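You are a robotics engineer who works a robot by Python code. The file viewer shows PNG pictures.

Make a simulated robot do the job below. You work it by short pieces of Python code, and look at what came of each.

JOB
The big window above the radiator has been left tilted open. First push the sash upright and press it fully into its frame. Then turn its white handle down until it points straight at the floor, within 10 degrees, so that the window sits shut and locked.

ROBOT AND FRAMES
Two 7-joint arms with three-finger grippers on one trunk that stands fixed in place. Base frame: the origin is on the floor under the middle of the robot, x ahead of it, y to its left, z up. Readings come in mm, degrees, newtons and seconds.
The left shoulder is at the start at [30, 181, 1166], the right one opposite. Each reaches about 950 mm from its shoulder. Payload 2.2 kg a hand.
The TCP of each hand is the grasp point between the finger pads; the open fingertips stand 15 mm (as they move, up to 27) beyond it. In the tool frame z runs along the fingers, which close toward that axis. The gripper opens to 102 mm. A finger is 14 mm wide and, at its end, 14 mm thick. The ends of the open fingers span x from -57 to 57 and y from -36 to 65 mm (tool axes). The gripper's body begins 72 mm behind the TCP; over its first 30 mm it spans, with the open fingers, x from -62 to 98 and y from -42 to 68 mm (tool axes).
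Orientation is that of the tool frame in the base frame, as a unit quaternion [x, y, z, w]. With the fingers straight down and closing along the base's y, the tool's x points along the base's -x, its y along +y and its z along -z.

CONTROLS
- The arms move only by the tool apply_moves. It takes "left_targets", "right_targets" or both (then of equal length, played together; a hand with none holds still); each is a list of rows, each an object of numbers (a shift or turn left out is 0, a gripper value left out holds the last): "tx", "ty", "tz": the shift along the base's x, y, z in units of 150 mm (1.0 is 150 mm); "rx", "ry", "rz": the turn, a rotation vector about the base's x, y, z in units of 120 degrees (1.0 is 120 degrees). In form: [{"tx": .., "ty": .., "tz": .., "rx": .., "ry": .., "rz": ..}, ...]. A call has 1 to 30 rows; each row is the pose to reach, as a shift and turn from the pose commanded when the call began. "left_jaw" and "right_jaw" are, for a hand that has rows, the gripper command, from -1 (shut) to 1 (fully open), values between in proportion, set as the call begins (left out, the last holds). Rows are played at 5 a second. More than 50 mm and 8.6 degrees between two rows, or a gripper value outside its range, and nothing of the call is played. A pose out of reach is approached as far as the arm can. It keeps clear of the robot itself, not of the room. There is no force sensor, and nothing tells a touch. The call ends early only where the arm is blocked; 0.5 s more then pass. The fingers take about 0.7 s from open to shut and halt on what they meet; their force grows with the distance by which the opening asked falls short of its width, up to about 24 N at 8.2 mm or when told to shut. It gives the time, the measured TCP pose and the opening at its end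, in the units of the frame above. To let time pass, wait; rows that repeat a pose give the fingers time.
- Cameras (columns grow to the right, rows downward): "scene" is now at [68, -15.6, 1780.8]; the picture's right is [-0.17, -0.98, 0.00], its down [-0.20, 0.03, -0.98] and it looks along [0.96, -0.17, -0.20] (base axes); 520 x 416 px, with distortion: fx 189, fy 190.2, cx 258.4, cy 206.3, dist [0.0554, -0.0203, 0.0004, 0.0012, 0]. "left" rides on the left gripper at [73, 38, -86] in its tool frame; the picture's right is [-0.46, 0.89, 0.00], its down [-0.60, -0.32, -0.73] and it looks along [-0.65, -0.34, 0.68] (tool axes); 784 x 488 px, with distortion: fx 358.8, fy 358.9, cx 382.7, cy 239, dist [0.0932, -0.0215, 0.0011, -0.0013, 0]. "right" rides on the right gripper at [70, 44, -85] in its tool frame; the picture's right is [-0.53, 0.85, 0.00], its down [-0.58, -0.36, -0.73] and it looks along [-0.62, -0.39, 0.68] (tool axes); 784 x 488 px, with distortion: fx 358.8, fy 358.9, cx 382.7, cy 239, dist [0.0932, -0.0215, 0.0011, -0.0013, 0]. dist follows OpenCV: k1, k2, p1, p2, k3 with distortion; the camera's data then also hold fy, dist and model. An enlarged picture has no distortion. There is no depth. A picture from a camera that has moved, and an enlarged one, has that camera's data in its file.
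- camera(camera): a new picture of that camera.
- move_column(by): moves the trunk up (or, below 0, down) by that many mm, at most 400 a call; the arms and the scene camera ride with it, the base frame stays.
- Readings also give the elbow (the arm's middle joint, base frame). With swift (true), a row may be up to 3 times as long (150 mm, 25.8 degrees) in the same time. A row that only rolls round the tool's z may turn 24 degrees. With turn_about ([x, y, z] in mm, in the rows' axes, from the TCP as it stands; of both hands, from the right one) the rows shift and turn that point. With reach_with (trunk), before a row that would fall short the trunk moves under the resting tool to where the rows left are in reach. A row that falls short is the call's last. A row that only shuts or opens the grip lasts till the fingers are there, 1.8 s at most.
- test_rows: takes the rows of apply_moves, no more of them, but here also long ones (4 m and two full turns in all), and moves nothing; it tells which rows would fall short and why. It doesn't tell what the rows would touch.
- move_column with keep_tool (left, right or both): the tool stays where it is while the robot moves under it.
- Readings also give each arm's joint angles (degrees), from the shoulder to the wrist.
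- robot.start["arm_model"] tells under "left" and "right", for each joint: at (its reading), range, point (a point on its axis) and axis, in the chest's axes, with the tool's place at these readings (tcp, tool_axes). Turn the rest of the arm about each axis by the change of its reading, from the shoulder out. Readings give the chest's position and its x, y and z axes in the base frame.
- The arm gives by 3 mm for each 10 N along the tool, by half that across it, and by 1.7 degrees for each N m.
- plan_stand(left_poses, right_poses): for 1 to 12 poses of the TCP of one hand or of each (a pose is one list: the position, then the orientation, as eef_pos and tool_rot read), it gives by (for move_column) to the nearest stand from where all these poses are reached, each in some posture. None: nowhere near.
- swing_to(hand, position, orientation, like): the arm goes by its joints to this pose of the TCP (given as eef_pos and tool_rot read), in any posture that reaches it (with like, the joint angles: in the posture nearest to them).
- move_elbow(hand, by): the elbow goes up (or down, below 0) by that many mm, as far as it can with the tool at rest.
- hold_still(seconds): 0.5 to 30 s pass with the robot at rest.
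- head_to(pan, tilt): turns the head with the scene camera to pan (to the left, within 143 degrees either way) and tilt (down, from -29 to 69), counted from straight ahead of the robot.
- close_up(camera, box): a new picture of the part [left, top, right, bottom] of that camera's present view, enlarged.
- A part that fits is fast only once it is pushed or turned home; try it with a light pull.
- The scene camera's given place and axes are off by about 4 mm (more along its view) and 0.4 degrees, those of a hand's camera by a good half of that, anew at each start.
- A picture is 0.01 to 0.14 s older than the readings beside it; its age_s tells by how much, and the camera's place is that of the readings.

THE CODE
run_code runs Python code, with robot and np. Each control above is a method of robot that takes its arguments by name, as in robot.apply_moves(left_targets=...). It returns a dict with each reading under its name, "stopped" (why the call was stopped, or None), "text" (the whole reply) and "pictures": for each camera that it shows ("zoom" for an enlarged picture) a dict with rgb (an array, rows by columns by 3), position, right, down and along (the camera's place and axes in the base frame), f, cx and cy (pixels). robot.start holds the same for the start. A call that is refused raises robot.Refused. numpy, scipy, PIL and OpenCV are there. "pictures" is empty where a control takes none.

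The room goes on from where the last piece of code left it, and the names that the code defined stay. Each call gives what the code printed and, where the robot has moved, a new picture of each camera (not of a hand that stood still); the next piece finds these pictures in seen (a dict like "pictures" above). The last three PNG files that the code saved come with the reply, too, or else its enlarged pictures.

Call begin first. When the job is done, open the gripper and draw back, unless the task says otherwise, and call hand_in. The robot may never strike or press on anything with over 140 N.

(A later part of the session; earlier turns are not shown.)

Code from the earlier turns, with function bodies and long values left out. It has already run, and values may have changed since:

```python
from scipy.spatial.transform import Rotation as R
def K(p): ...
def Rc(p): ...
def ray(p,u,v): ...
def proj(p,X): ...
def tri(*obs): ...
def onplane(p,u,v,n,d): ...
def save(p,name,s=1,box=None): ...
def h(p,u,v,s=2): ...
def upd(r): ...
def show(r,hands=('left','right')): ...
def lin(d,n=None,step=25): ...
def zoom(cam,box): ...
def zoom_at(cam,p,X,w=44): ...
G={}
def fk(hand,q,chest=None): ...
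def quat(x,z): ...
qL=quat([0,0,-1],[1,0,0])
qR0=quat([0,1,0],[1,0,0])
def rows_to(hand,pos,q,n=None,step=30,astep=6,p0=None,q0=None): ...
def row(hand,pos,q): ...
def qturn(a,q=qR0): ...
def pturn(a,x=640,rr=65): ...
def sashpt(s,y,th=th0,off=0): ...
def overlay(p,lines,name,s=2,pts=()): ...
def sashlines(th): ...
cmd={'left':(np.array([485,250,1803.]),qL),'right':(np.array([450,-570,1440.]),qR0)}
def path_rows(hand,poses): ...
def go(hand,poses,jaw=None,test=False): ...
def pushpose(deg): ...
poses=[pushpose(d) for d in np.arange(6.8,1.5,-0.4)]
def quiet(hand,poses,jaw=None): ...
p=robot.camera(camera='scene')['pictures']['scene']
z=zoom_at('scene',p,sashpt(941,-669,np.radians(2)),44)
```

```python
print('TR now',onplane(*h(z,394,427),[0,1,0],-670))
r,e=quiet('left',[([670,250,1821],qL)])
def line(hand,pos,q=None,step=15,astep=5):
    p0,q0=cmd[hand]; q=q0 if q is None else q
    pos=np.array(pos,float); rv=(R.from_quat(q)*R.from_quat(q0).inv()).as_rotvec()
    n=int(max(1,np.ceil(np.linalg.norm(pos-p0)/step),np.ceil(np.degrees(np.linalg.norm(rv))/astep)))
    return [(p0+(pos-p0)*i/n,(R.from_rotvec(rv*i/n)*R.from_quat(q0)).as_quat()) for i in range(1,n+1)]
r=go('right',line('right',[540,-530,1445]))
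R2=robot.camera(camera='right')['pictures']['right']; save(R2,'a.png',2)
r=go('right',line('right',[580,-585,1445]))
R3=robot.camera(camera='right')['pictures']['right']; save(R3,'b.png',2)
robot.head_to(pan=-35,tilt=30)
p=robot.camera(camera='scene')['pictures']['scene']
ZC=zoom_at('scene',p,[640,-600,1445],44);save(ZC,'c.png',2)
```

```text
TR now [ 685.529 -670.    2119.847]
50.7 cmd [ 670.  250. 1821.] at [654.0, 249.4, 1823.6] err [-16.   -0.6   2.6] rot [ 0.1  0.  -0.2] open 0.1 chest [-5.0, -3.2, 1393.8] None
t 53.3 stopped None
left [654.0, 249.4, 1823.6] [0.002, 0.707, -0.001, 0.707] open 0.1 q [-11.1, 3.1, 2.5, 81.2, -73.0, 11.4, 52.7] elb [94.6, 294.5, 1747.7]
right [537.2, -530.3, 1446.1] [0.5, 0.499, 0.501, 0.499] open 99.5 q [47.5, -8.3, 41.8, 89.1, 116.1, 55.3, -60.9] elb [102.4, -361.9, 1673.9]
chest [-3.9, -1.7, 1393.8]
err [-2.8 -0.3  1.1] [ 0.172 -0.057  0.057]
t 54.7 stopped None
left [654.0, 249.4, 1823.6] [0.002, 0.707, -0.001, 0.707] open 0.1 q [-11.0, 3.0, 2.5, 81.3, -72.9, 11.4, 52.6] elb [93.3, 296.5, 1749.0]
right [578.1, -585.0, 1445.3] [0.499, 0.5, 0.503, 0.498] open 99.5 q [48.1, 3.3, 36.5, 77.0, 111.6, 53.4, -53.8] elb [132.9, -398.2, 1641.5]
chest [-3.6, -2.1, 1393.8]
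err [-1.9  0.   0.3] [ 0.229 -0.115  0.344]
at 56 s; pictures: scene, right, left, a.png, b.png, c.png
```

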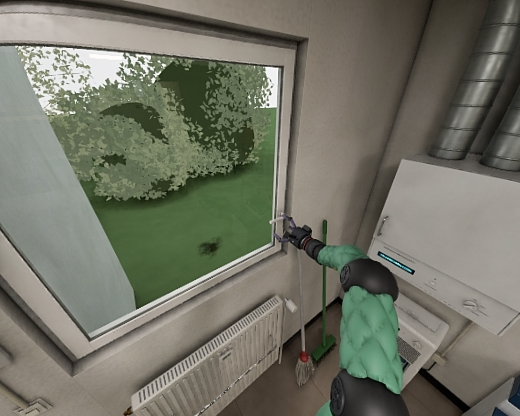

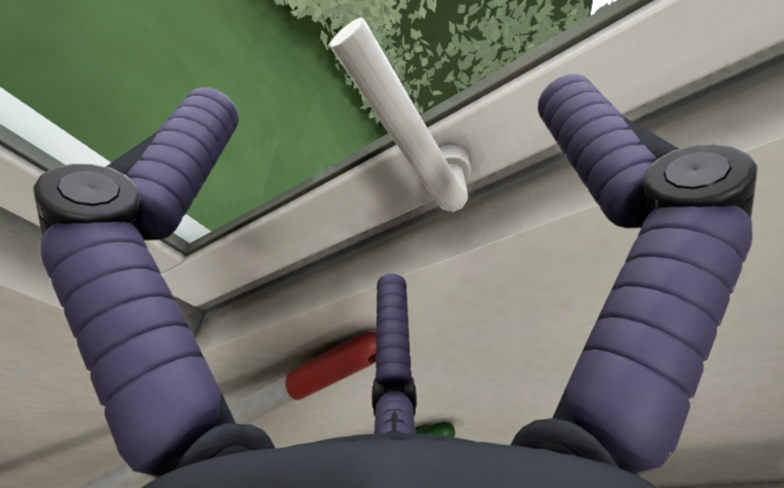

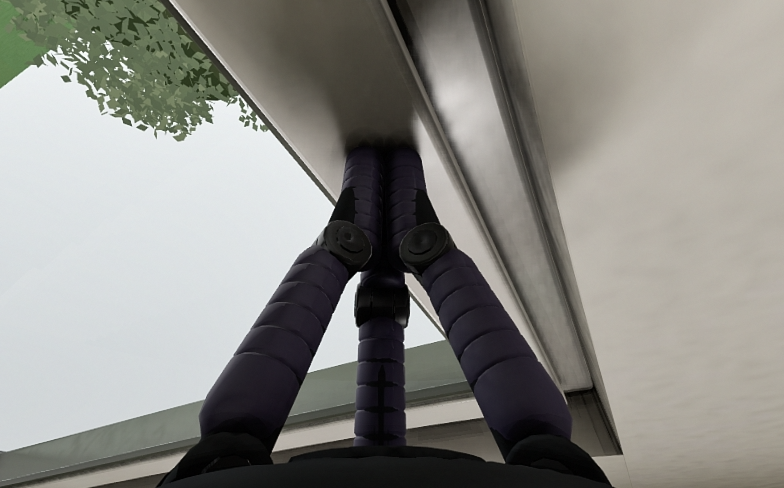

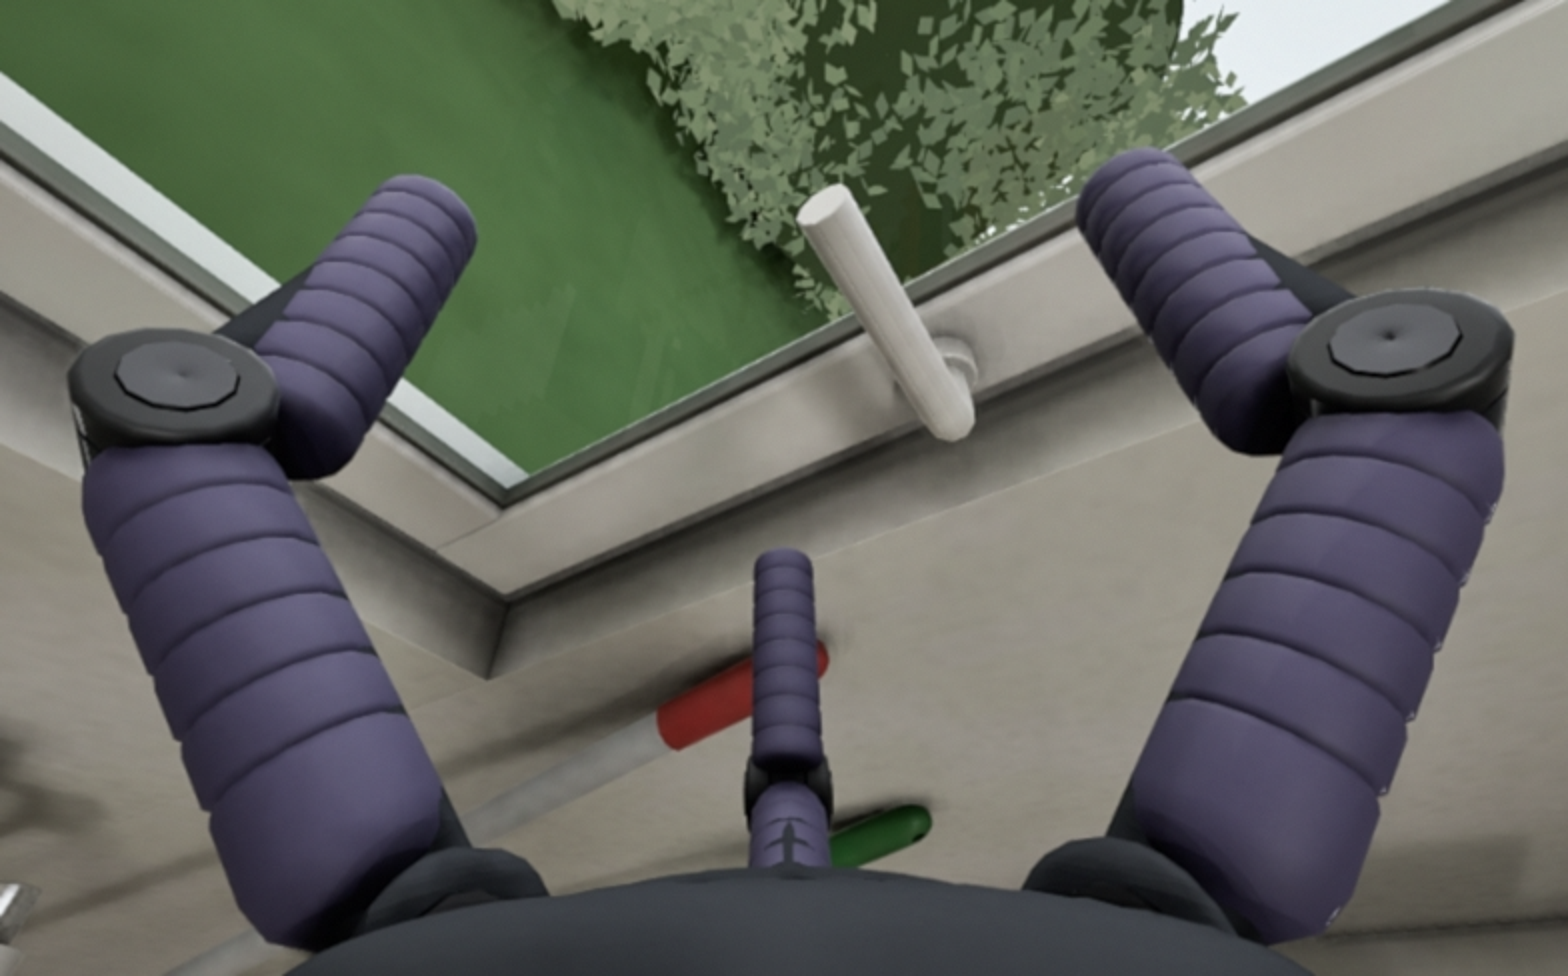

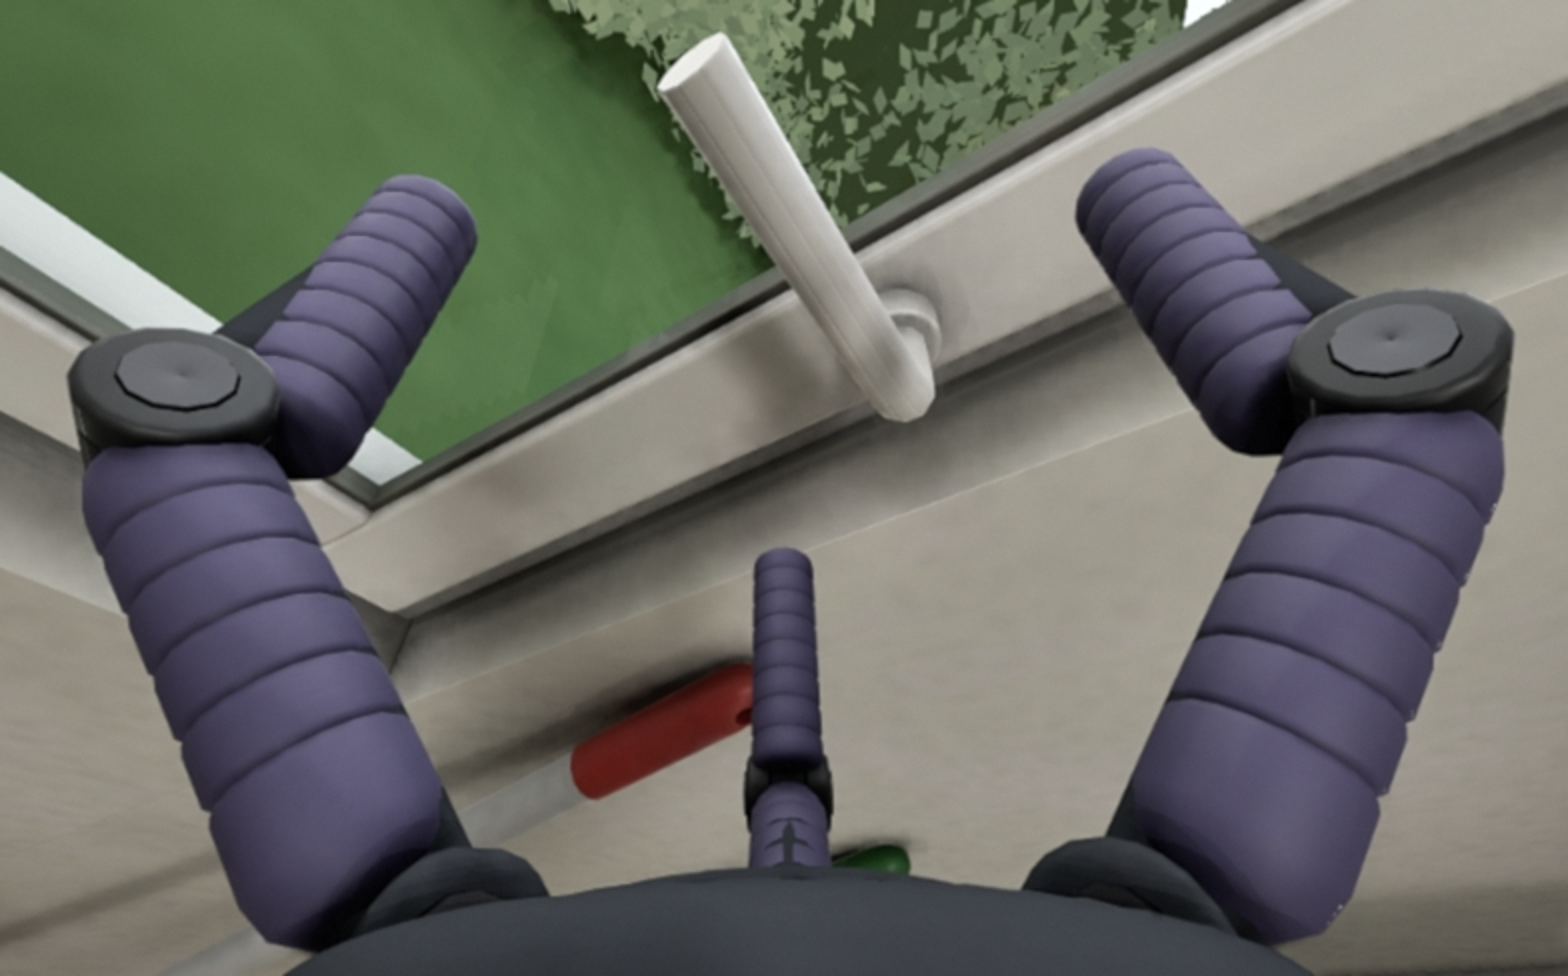

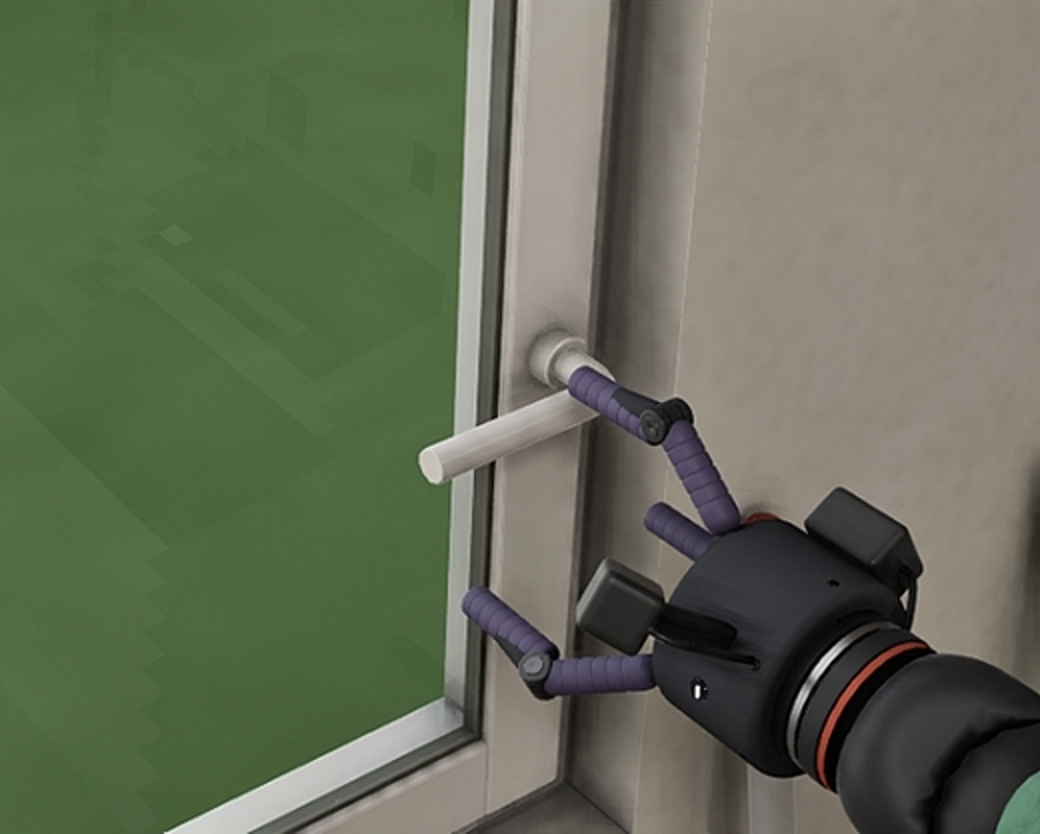

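```python
tip,e=tri(h(R2,823,206),h(R3,691,63),h(ZC,431,465));print('tip',tip,e)
print('tip hand only',tri(h(R2,823,206),h(R3,691,63)))
rose,e=tri(h(R2,946,379),h(R3,903,341),h(ZC,568,361));print('rose front',rose,e)
for p,u,v in (h(R2,946,379),h(R3,903,341),h(ZC,568,361)): print(onplane(p,u,v,[1,0,0],665))
# lever centre line on plane x=tip x
for p,u,v in (h(R2,935,405),h(R3,887,380),h(R3,790,222),h(R2,880,305),h(ZC,560,412)): print(onplane(p,u,v,[1,0,0],tip[0]))
print('dia',np.linalg.norm(onplane(*h(R3,658,90),[0,1,0],tip[1])-onplane(*h(R3,724,35),[0,1,0],tip[1])))
# stile edges and wall edge
for p,u,v in (h(R3,700,332),h(R3,1000,190),h(R3,700,487),h(R3,1000,341),h(R2,700,407),h(R2,700,507)): print('stile',onplane(p,u,v,[1,0,0],682))
for p,u,v in (h(R3,1000,474),h(R2,1000,493),h(ZC,690,200)): print('wall edge',onplane(p,u,v,[1,0,0],652))
```

```text
tip [ 635.902 -543.88  1452.02 ] [1.5, 1.5, 3.0]
tip hand only (array([ 636.173, -545.253, 1452.794]), [0.1, 0.1])
rose front [ 659.452 -637.002 1454.967] [0.5, 0.7, 0.7]
[ 665.    -642.041 1453.575]
[ 665.    -641.596 1454.448]
[ 665.    -641.342 1450.405]
[ 635.902 -625.642 1451.138]
[ 635.902 -629.039 1451.739]
[ 635.902 -579.729 1452.578]
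[ 635.902 -580.47  1452.605]
[ 635.902 -611.465 1450.215]
dia 14.079070562526779
stile [ 682.    -616.588 1398.449]
stile [ 682.    -623.391 1492.701]
stile [ 682.    -675.099 1355.52 ]
stile [ 682.    -670.685 1476.845]
stile [ 682.    -615.116 1357.71 ]
stile [ 682.    -667.228 1319.489]
wall edge [ 652.    -696.081 1461.427]
wall edge [ 652.    -699.203 1451.456]
wall edge [ 652.    -694.957 1520.77 ]
at 56 s; pictures: none, as the robot has not moved
```

```python
AX=np.array([641,-643,1452.5]); off0=np.array([0,68,-5.])
def turnpose(a,dx=0):
    Rr=R.from_rotvec([-np.radians(a),0,0])
    return (AX+Rr.apply(off0)+[dx,0,0],(Rr*R.from_quat(qR0)).as_quat())
ap=line('right',turnpose(0,-45)[0],step=10)
r=go('right',ap)
print(go('right',[turnpose(a) for a in range(0,100,5)],test=True))
r=go('right',line('right',turnpose(0)[0],step=8))
ZC=zoom_at('scene',p if 'dist' in p else robot.camera(camera='scene')['pictures']['scene'],[640,-600,1445],44);save(ZC,'c.png',2)
```

```text
t 56.8 stopped None
left [654.0, 249.4, 1823.6] [0.001, 0.707, 0.0, 0.708] open 0.1 q [-11.1, 2.9, 2.7, 81.2, -73.3, 11.5, 53.0] elb [93.3, 296.5, 1749.0]
right [595.4, -575.9, 1448.3] [0.499, 0.5, 0.502, 0.499] open 99.5 q [45.9, 3.9, 36.6, 76.1, 113.2, 51.5, -54.8] elb [141.9, -395.7, 1641.9]
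chest [-3.8, -1.1, 1395.9]
err [-0.6 -0.9  0.8] [ 0.115 -0.115  0.229]
every row is in reach
t 58.4 stopped None
left [654.0, 249.4, 1823.6] [0.001, 0.707, 0.0, 0.708] open 0.1 q [-11.1, 2.9, 2.7, 81.3, -73.2, 11.5, 52.9] elb [93.3, 296.5, 1749.0]
right [638.6, -575.5, 1446.6] [0.5, 0.5, 0.501, 0.499] open 99.5 q [42.4, 9.9, 34.4, 69.9, 114.0, 47.7, -53.6] elb [169.3, -402.9, 1624.2]
chest [-3.7, -1.2, 1395.9]
err [-2.4 -0.5 -0.9] [ 0.115 -0.     0.115]
at 58 s; pictures: scene, right, c.png
```

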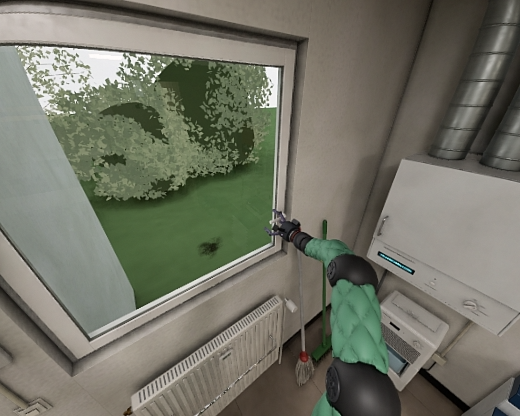

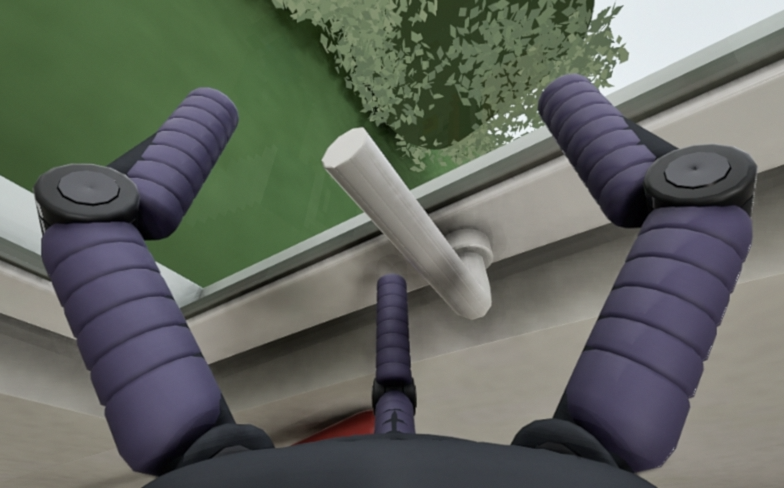

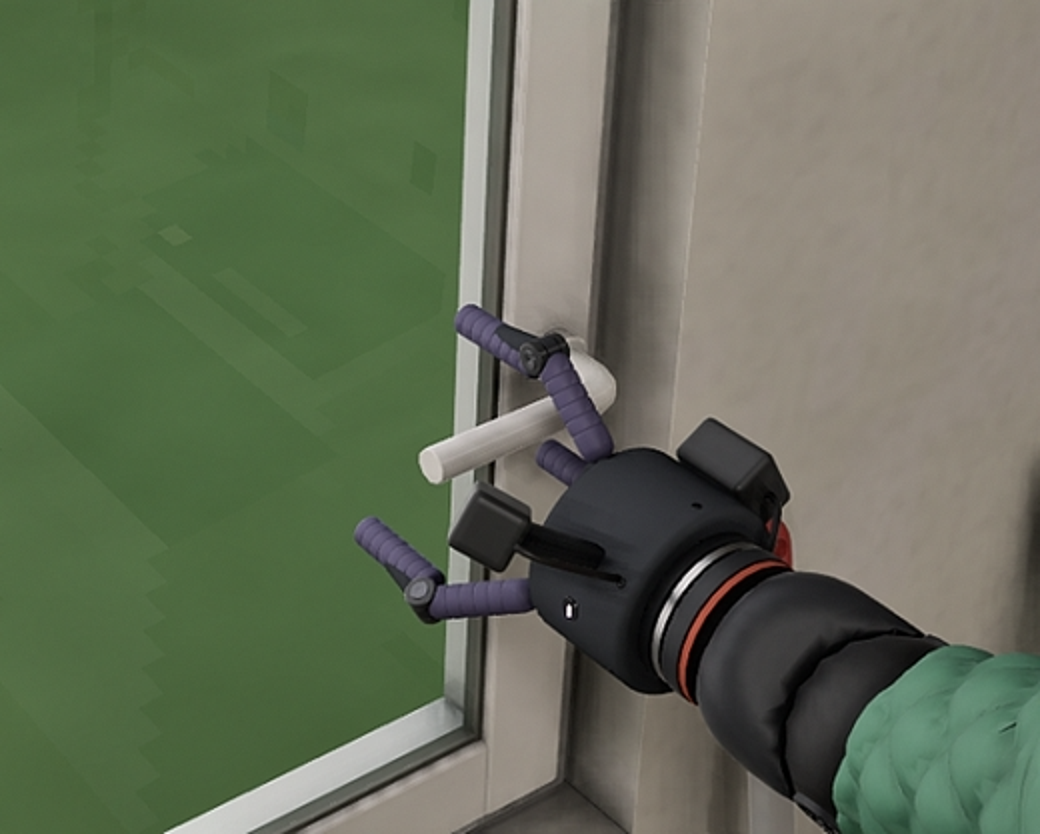

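```python
R4=seen['right']; print('tip',tri(h(R2,823,206),h(R3,691,63),(R4,343,147)))
r,e=quiet('right',[turnpose(0)],jaw=-1)
r,e=quiet('right',[turnpose(0)]*2)
save(robot.camera(camera='right')['pictures']['right'],'a.png')
r,e=quiet('right',[turnpose(a) for a in (2,4,6,8,10)])
if np.linalg.norm(e)<8: r,e=quiet('right',[turnpose(a) for a in (12,14,16,18,20)])
print(r['left_eef_pos'])
ZC=zoom_at('scene',p,[640,-600,1445],44);save(ZC,'c.png',2)
```

```text
tip (array([ 639.614, -545.936, 1452.045]), [0.8, 0.3, 0.9])
59.6 cmd [ 641.  -575.  1447.5] at [640.6, -574.2, 1444.1] err [-0.4  0.8 -3.4] rot [0.1 0.1 0.2] open 21.8 chest [-3.4, -1.5, 1395.8] None
60.1 cmd [ 641.  -575.  1447.5] at [640.6, -574.2, 1444.2] err [-0.4  0.8 -3.3] rot [0.  0.  0.2] open 21.8 chest [-3.4, -1.5, 1395.8] None
61.7 cmd [ 641.  -576.9 1435.8] at [639.9, -577.9, 1433.7] err [-1.1 -1.  -2.1] rot [ 1.1 -0.3 -0. ] open 21.3 chest [-3.4, -1.5, 1395.9] None
63.0 cmd [ 641.  -580.8 1424.5] at [640.5, -580.2, 1421.4] err [-0.5  0.6 -3.1] rot [ 1.5 -0.2 -0.1] open 21.3 chest [-2.6, -2.0, 1394.2] None
[654.0, 249.4, 1823.6]
at 63 s; pictures: scene, right, left, a.png, c.png
```

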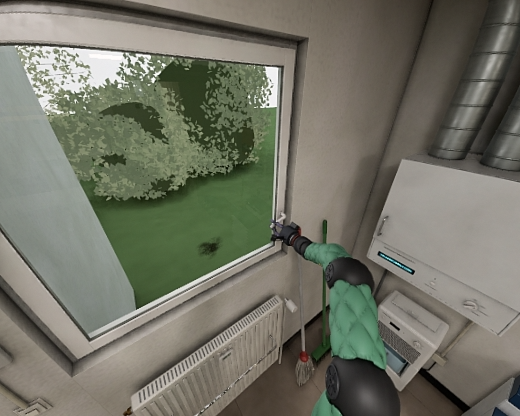

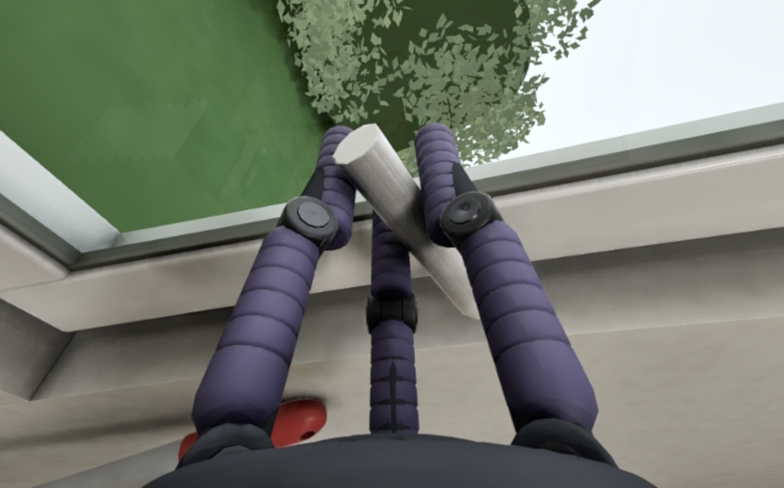

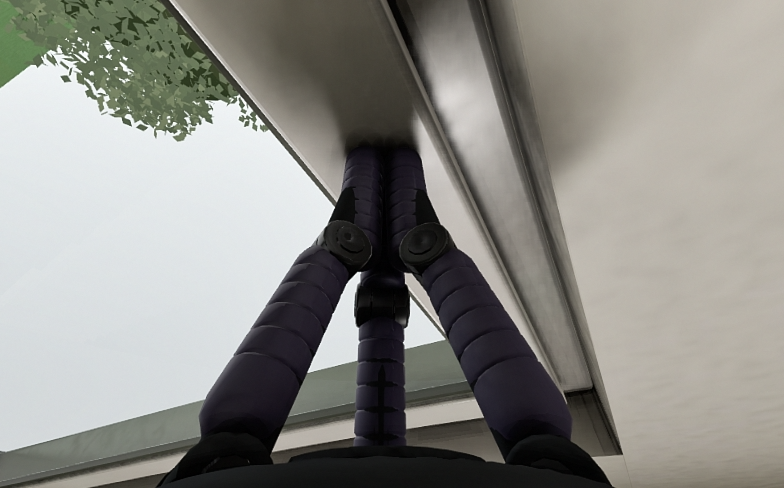

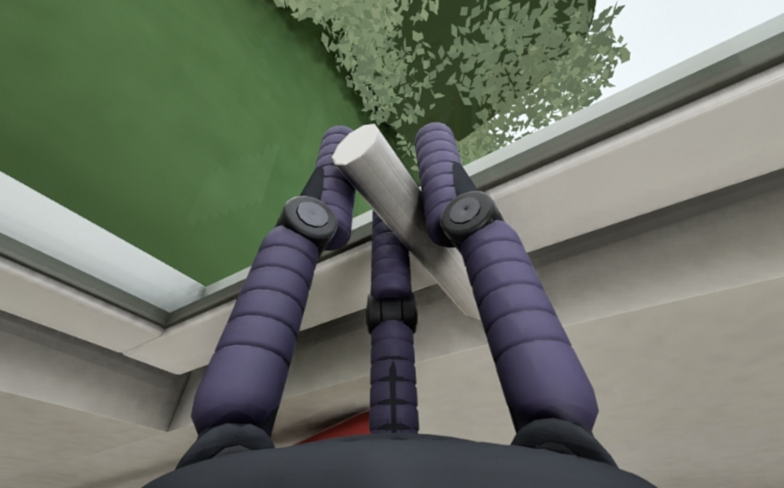

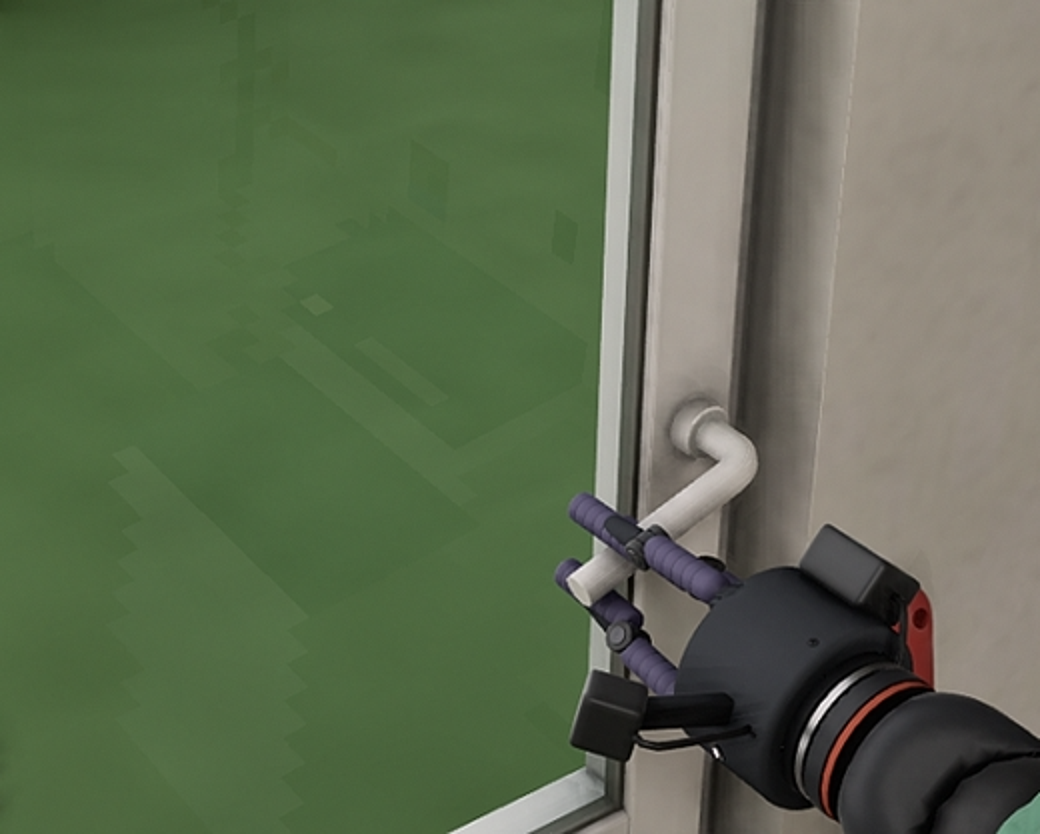

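```python
a0=20
for a1 in (35,50,65,80,90):
    r,e=quiet('right',[turnpose(a) for a in np.linspace(a0,a1,7)[1:]]); a0=a1
    rot=np.degrees((R.from_quat(r['right_tool_rot'])*R.from_quat(cmd['right'][1]).inv()).as_rotvec())
    if r['stopped'] or np.linalg.norm(e)>8 or abs(rot[0])>5: break
print(a0,r['left_eef_pos'],r['right_joint angles'])
p=robot.camera(camera='scene')['pictures']['scene']
ZC=zoom_at('scene',p,[640,-640,1400],44);save(ZC,'c.png',2)
```

```text
64.7 cmd [ 641.  -590.2 1409.4] at [641.3, -590.0, 1405.2] err [ 0.3  0.2 -4.2] rot [ 1.6 -0.   0.2] open 21.3 chest [-2.6, -2.3, 1394.2] None
66.3 cmd [ 641.  -603.1 1397.2] at [640.1, -603.0, 1391.4] err [-0.9  0.1 -5.8] rot [1.5 0.1 0.3] open 21.3 chest [-3.5, -3.0, 1396.0] None
67.9 cmd [ 641.  -618.8 1388.8] at [641.9, -619.4, 1382.4] err [ 0.9 -0.6 -6.4] rot [1.7 0.1 0.2] open 21.3 chest [-2.8, -4.3, 1395.7] None
69.5 cmd [ 641.  -636.1 1384.7] at [641.1, -638.0, 1377.3] err [ 0.1 -1.9 -7.4] rot [1.8 0.2 0.1] open 22.0 chest [-2.0, -5.2, 1396.4] None
71.2 cmd [ 641.  -648.  1384.5] at [640.0, -652.4, 1375.3] err [-1.  -4.4 -9.2] rot [1.1 0.3 0.1] open 22.0 chest [-2.6, -7.0, 1395.1] None
90 [654.0, 249.4, 1823.6] [49.0, 20.5, 41.4, 48.8, 106.7, 51.9, -135.6]
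at 71 s; pictures: scene, right, left, c.png
```

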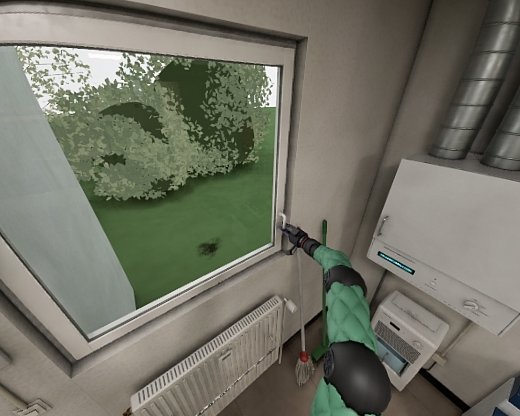

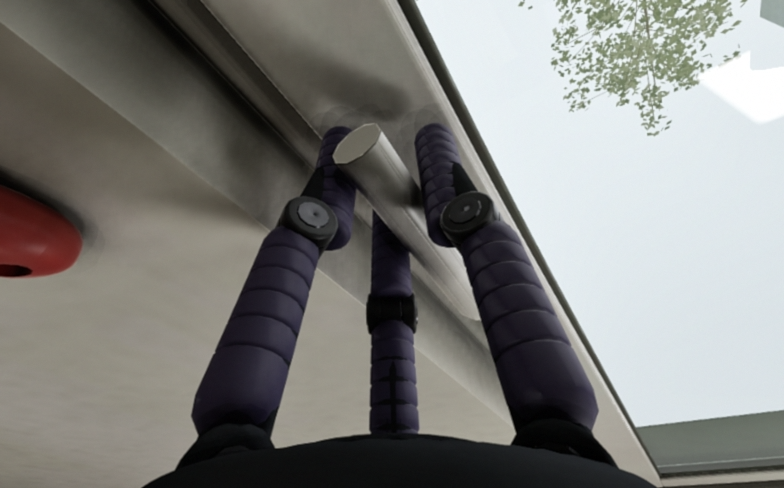

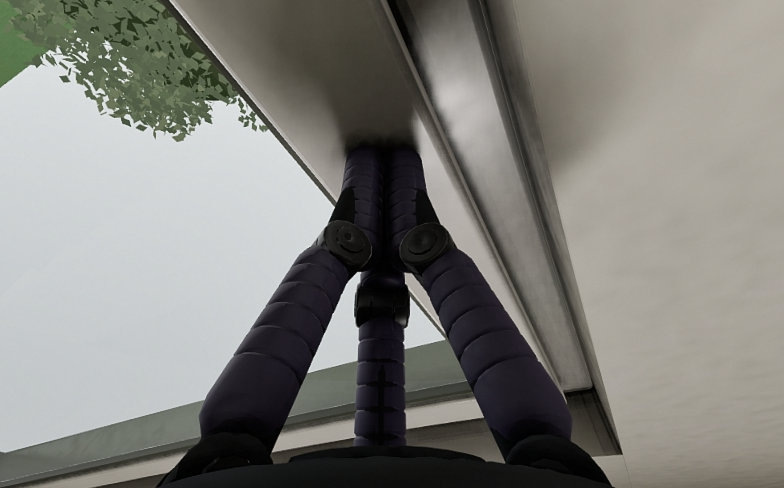

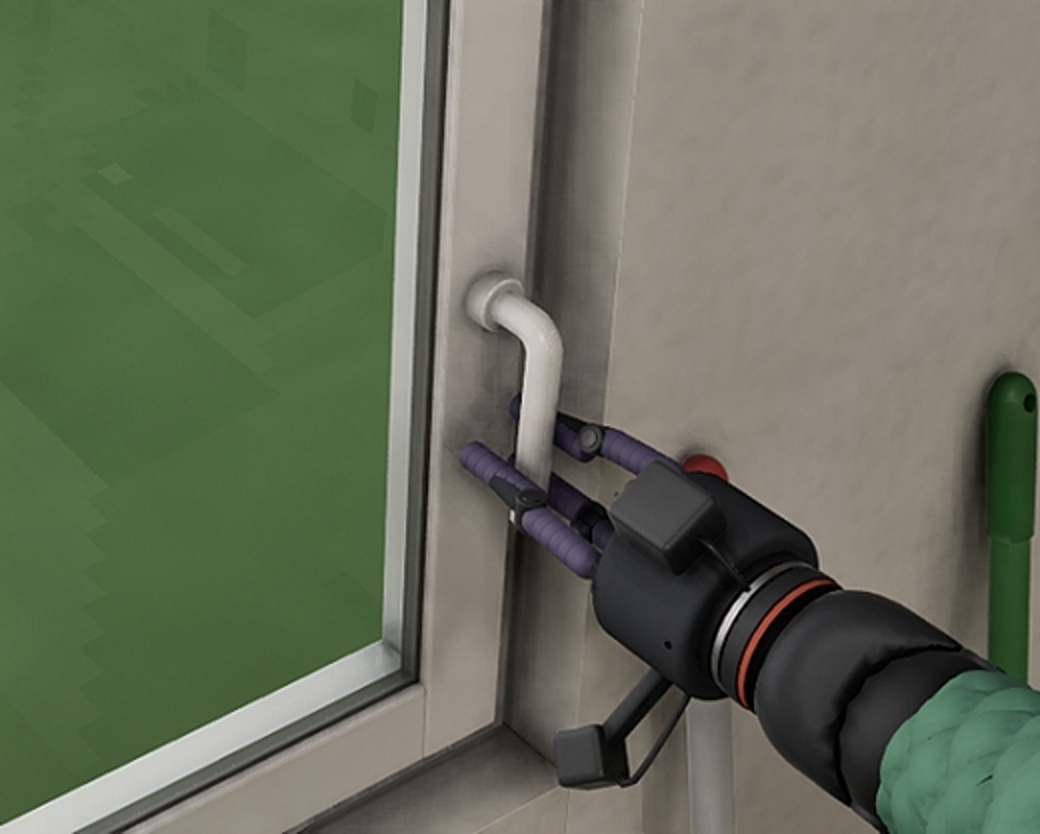

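```python
qe=cmd['right'][1]
r,e=quiet('right',line('right',[641,-651,1377],step=3))
r,e=quiet('right',[cmd['right']]*2,jaw=0.1)
r,e=quiet('right',[cmd['right']]*2)
R5=robot.camera(camera='right')['pictures']['right']; save(R5,'a.png',1)
if r['right_opening']>45:
    r,e=quiet('right',line('right',[560,-651,1377],step=10))
p=robot.camera(camera='scene')['pictures']['scene']
ZD=zoom_at('scene',p,[640,-640,1400],44);save(ZD,'c.png',2)
```

```text
72.1 cmd [ 641. -651. 1377.] at [641.0, -652.5, 1375.5] err [ 0.  -1.5 -1.5] rot [ 0.4 -0.2  0.2] open 22.0 chest [-1.8, -4.8, 1395.6] None
74.1 cmd [ 641. -651. 1377.] at [638.4, -651.1, 1376.2] err [-2.6 -0.1 -0.8] rot [-0.1 -0.1  0.1] open 54.0 chest [-2.7, -1.3, 1396.4] None
74.5 cmd [ 641. -651. 1377.] at [638.3, -651.1, 1376.2] err [-2.7 -0.1 -0.8] rot [-0.1 -0.   0.1] open 54.0 chest [-2.7, -1.3, 1396.4] None
76.8 cmd [ 560. -651. 1377.] at [558.6, -652.2, 1377.6] err [-1.4 -1.2  0.6] rot [-0.  -0.2 -0. ] open 54.0 chest [-2.9, -1.2, 1396.4] None
at 77 s; pictures: scene, right, left, a.png, c.png
```

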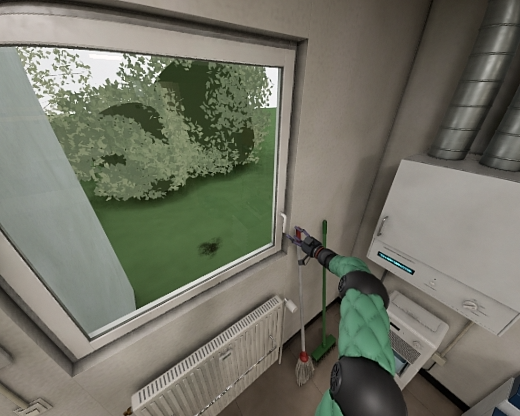

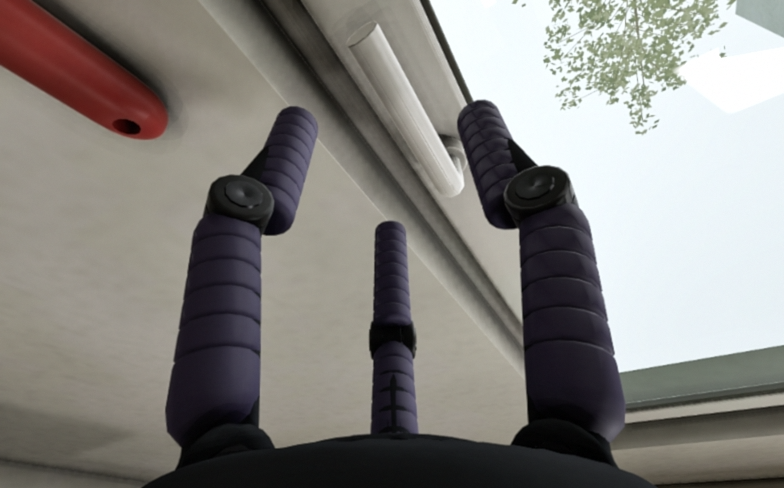

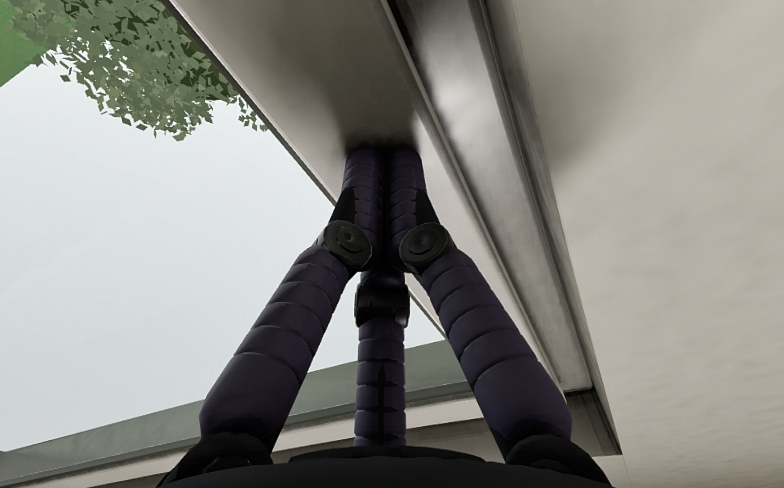

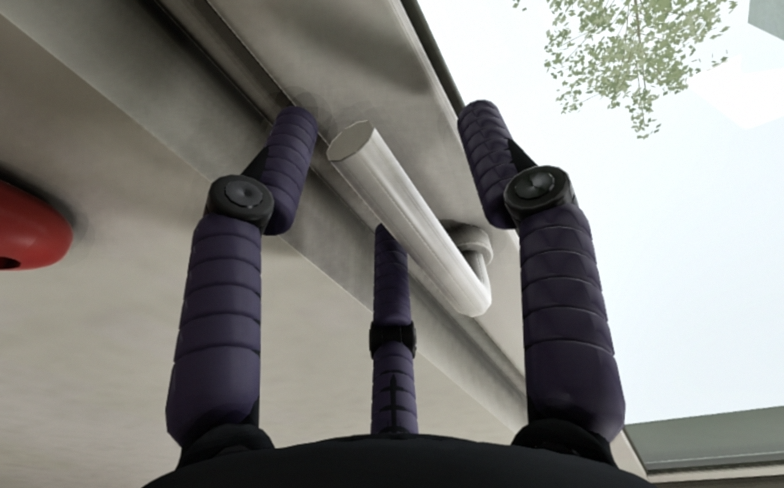

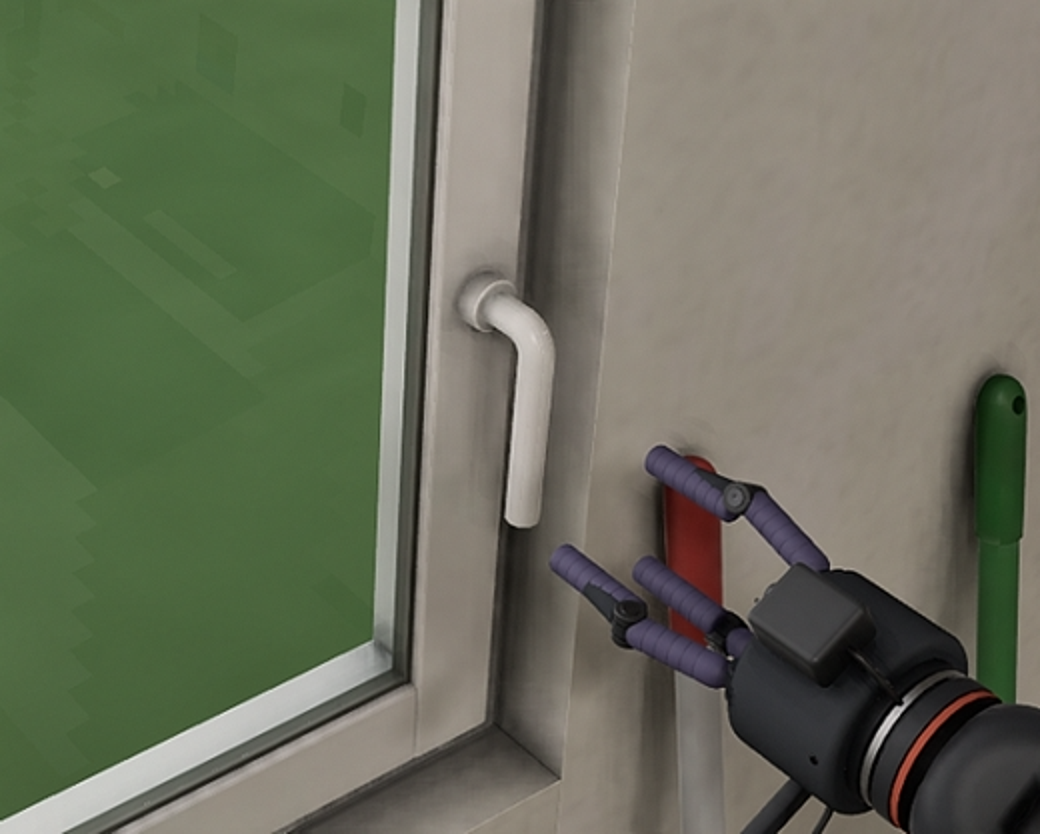

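```python
R6=seen['right']
tip2=tri((R5,349,141),(R6,361,33));print('tip',tip2)
a=onplane(*h(ZD,535,370),[1,0,0],639);b=onplane(*h(ZD,522.5,510),[1,0,0],639);print(a,b,'angle from plumb',np.degrees(np.arctan2(b[1]-a[1],a[2]-b[2])))
a=onplane(R5,459,287,[1,0,0],tip2[0][0]);print(a,'angle',np.degrees(np.arctan2(tip2[0][1]-a[1],a[2]-tip2[0][2])))
robot.head_to(pan=-10,tilt=22)
for x in (662,654,646,636):
    r,e=quiet('left',line('left',[x,250,1822],step=3))
r,e=quiet('left',line('left',[600,250,1822],step=8))
upd(robot.hold_still(seconds=2))
p=robot.camera(camera='scene')['pictures']['scene']
z=zoom_at('scene',p,sashpt(941,-669,np.radians(2)),44);save(z,'a.png',2)
```

```text
tip (array([ 638.963, -642.663, 1346.059]), [0.1, 0.1])
[ 639.    -642.705 1428.744] [ 639.    -641.913 1351.848] angle from plumb 0.5900201210327245
[ 638.963 -644.427 1423.23 ] angle 1.309531610593465
78.9 cmd [ 662.  250. 1822.] at [654.0, 249.5, 1823.6] err [-8.  -0.5  1.6] rot [ 0.  -0.2 -0.2] open 0.1 chest [0.1, -2.2, 1395.1] None
80.7 cmd [ 654.  250. 1822.] at [653.5, 251.9, 1819.7] err [-0.5  1.9 -2.3] rot [ 0.1  0.  -0.4] open 0.1 chest [2.8, -1.2, 1396.8] None
81.6 cmd [ 646.  250. 1822.] at [646.5, 250.4, 1820.7] err [ 0.5  0.4 -1.3] rot [ 0.1  0.2 -0.2] open 0.1 chest [2.7, -1.2, 1396.8] None
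82.8 cmd [ 636.  250. 1822.] at [635.8, 250.2, 1821.1] err [-0.2  0.2 -0.9] rot [ 0.3  0.2 -0.5] open 0.1 chest [2.6, -1.2, 1396.8] None
84.4 cmd [ 600.  250. 1822.] at [600.3, 250.8, 1820.5] err [ 0.3  0.8 -1.5] rot [ 0.2  0.1 -0.3] open 0.1 chest [2.5, -1.2, 1396.8] None
at 86 s; pictures: scene, right, left, a.png
```

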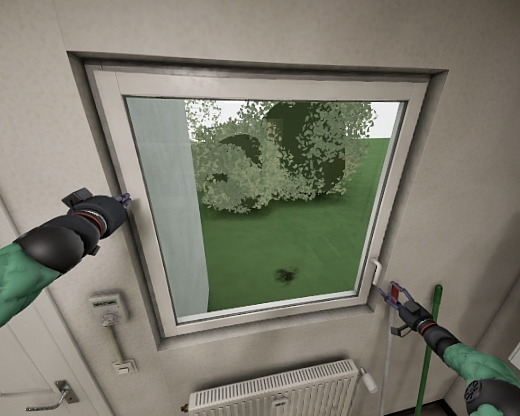

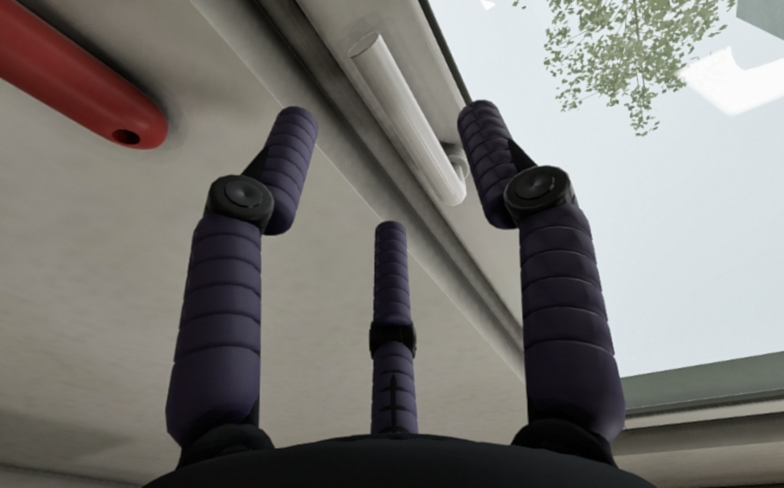

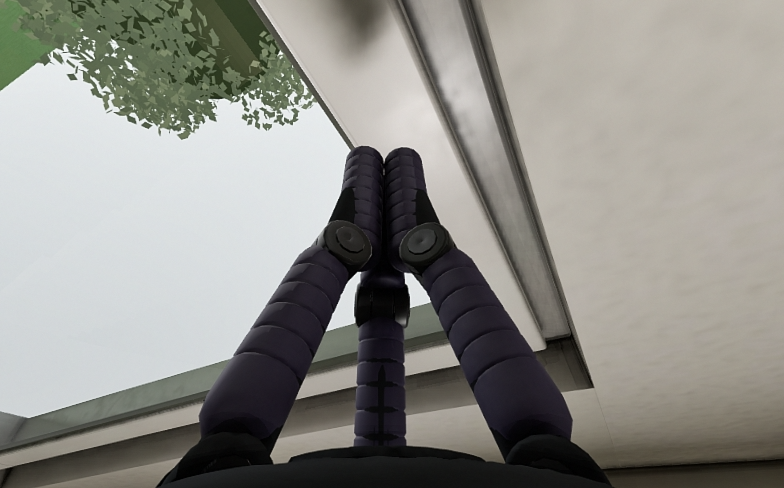

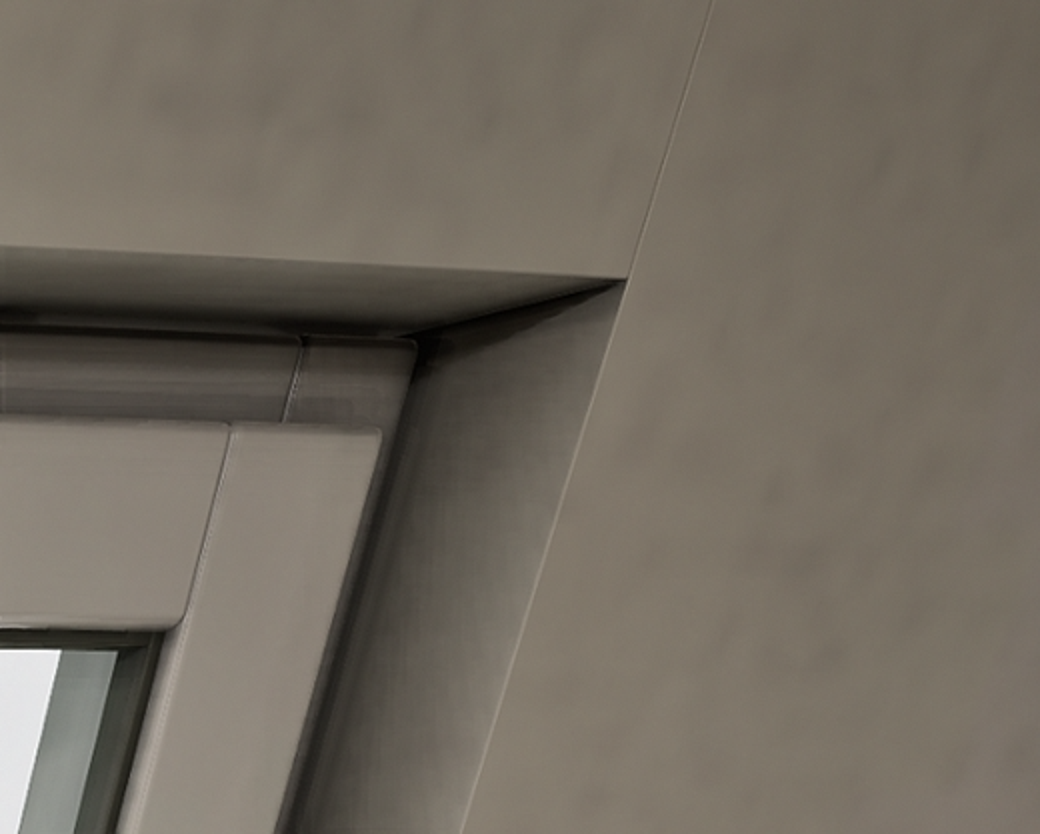

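```python
print('TR now',onplane(*h(z,382,429),[0,1,0],-670))
pl=line('left',[450,250,1780],step=20); pr=line('right',[440,-600,1400],step=20)
print(go('left',pl,test=True),go('right',pr,test=True))
r,e=quiet('left',pl); r,e=quiet('right',pr)
r,e=quiet('left',[cmd['left']]*3,jaw=1); r,e=quiet('right',[cmd['right']]*3,jaw=1)
r=upd(robot.hold_still(seconds=4));show(r)
p=robot.camera(camera='scene')['pictures']['scene']
z=zoom_at('scene',p,sashpt(941,-669,np.radians(2)),44);save(z,'a.png',1)
ZE=zoom_at('scene',p,[640,-680,1350],44);save(ZE,'b.png',2)
print('mop hole expected px',proj(ZE,G['mop hole'])*2)
```

```text
TR now [ 685.961 -670.    2119.904]
every row is in reach every row is in reach
88.6 cmd [ 450.  250. 1780.] at [449.8, 250.6, 1780.0] err [-0.2  0.6  0. ] rot [ 0.1  0.2 -0.4] open 0.1 chest [2.5, -1.6, 1395.6] None
91.5 cmd [ 440. -600. 1400.] at [436.9, -601.4, 1400.2] err [-3.1 -1.4  0.2] rot [-0.1 -0.   0.1] open 54.0 chest [1.7, -0.5, 1396.2] None
93.9 cmd [ 450.  250. 1780.] at [448.9, 250.5, 1778.1] err [-1.1  0.5 -1.9] rot [ 0.2 -0.2 -0.2] open 99.8 chest [1.9, -0.5, 1396.2] None
95.5 cmd [ 440. -600. 1400.] at [437.2, -601.1, 1400.0] err [-2.8 -1.1  0. ] rot [0.1 0.2 0.1] open 100.3 chest [1.9, -0.5, 1396.2] None
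t 99.5 stopped None
left [449.9, 250.4, 1779.1] [0.003, 0.706, 0.0, 0.709] open 99.8 q [-18.6, -37.0, 15.8, 109.9, -86.4, 18.2, 65.9] elb [-104.8, 341.1, 1698.5]
right [437.2, -601.1, 1400.1] [0.001, 0.708, 0.0, 0.706] open 100.3 q [65.5, -13.3, 56.5, 77.5, 103.0, 69.1, -143.1] elb [78.9, -377.1, 1636.0]
chest [1.9, -0.5, 1396.2]
mop hole expected px [[711.735 477.573]]
at 100 s; pictures: scene, right, left, a.png, b.png
```

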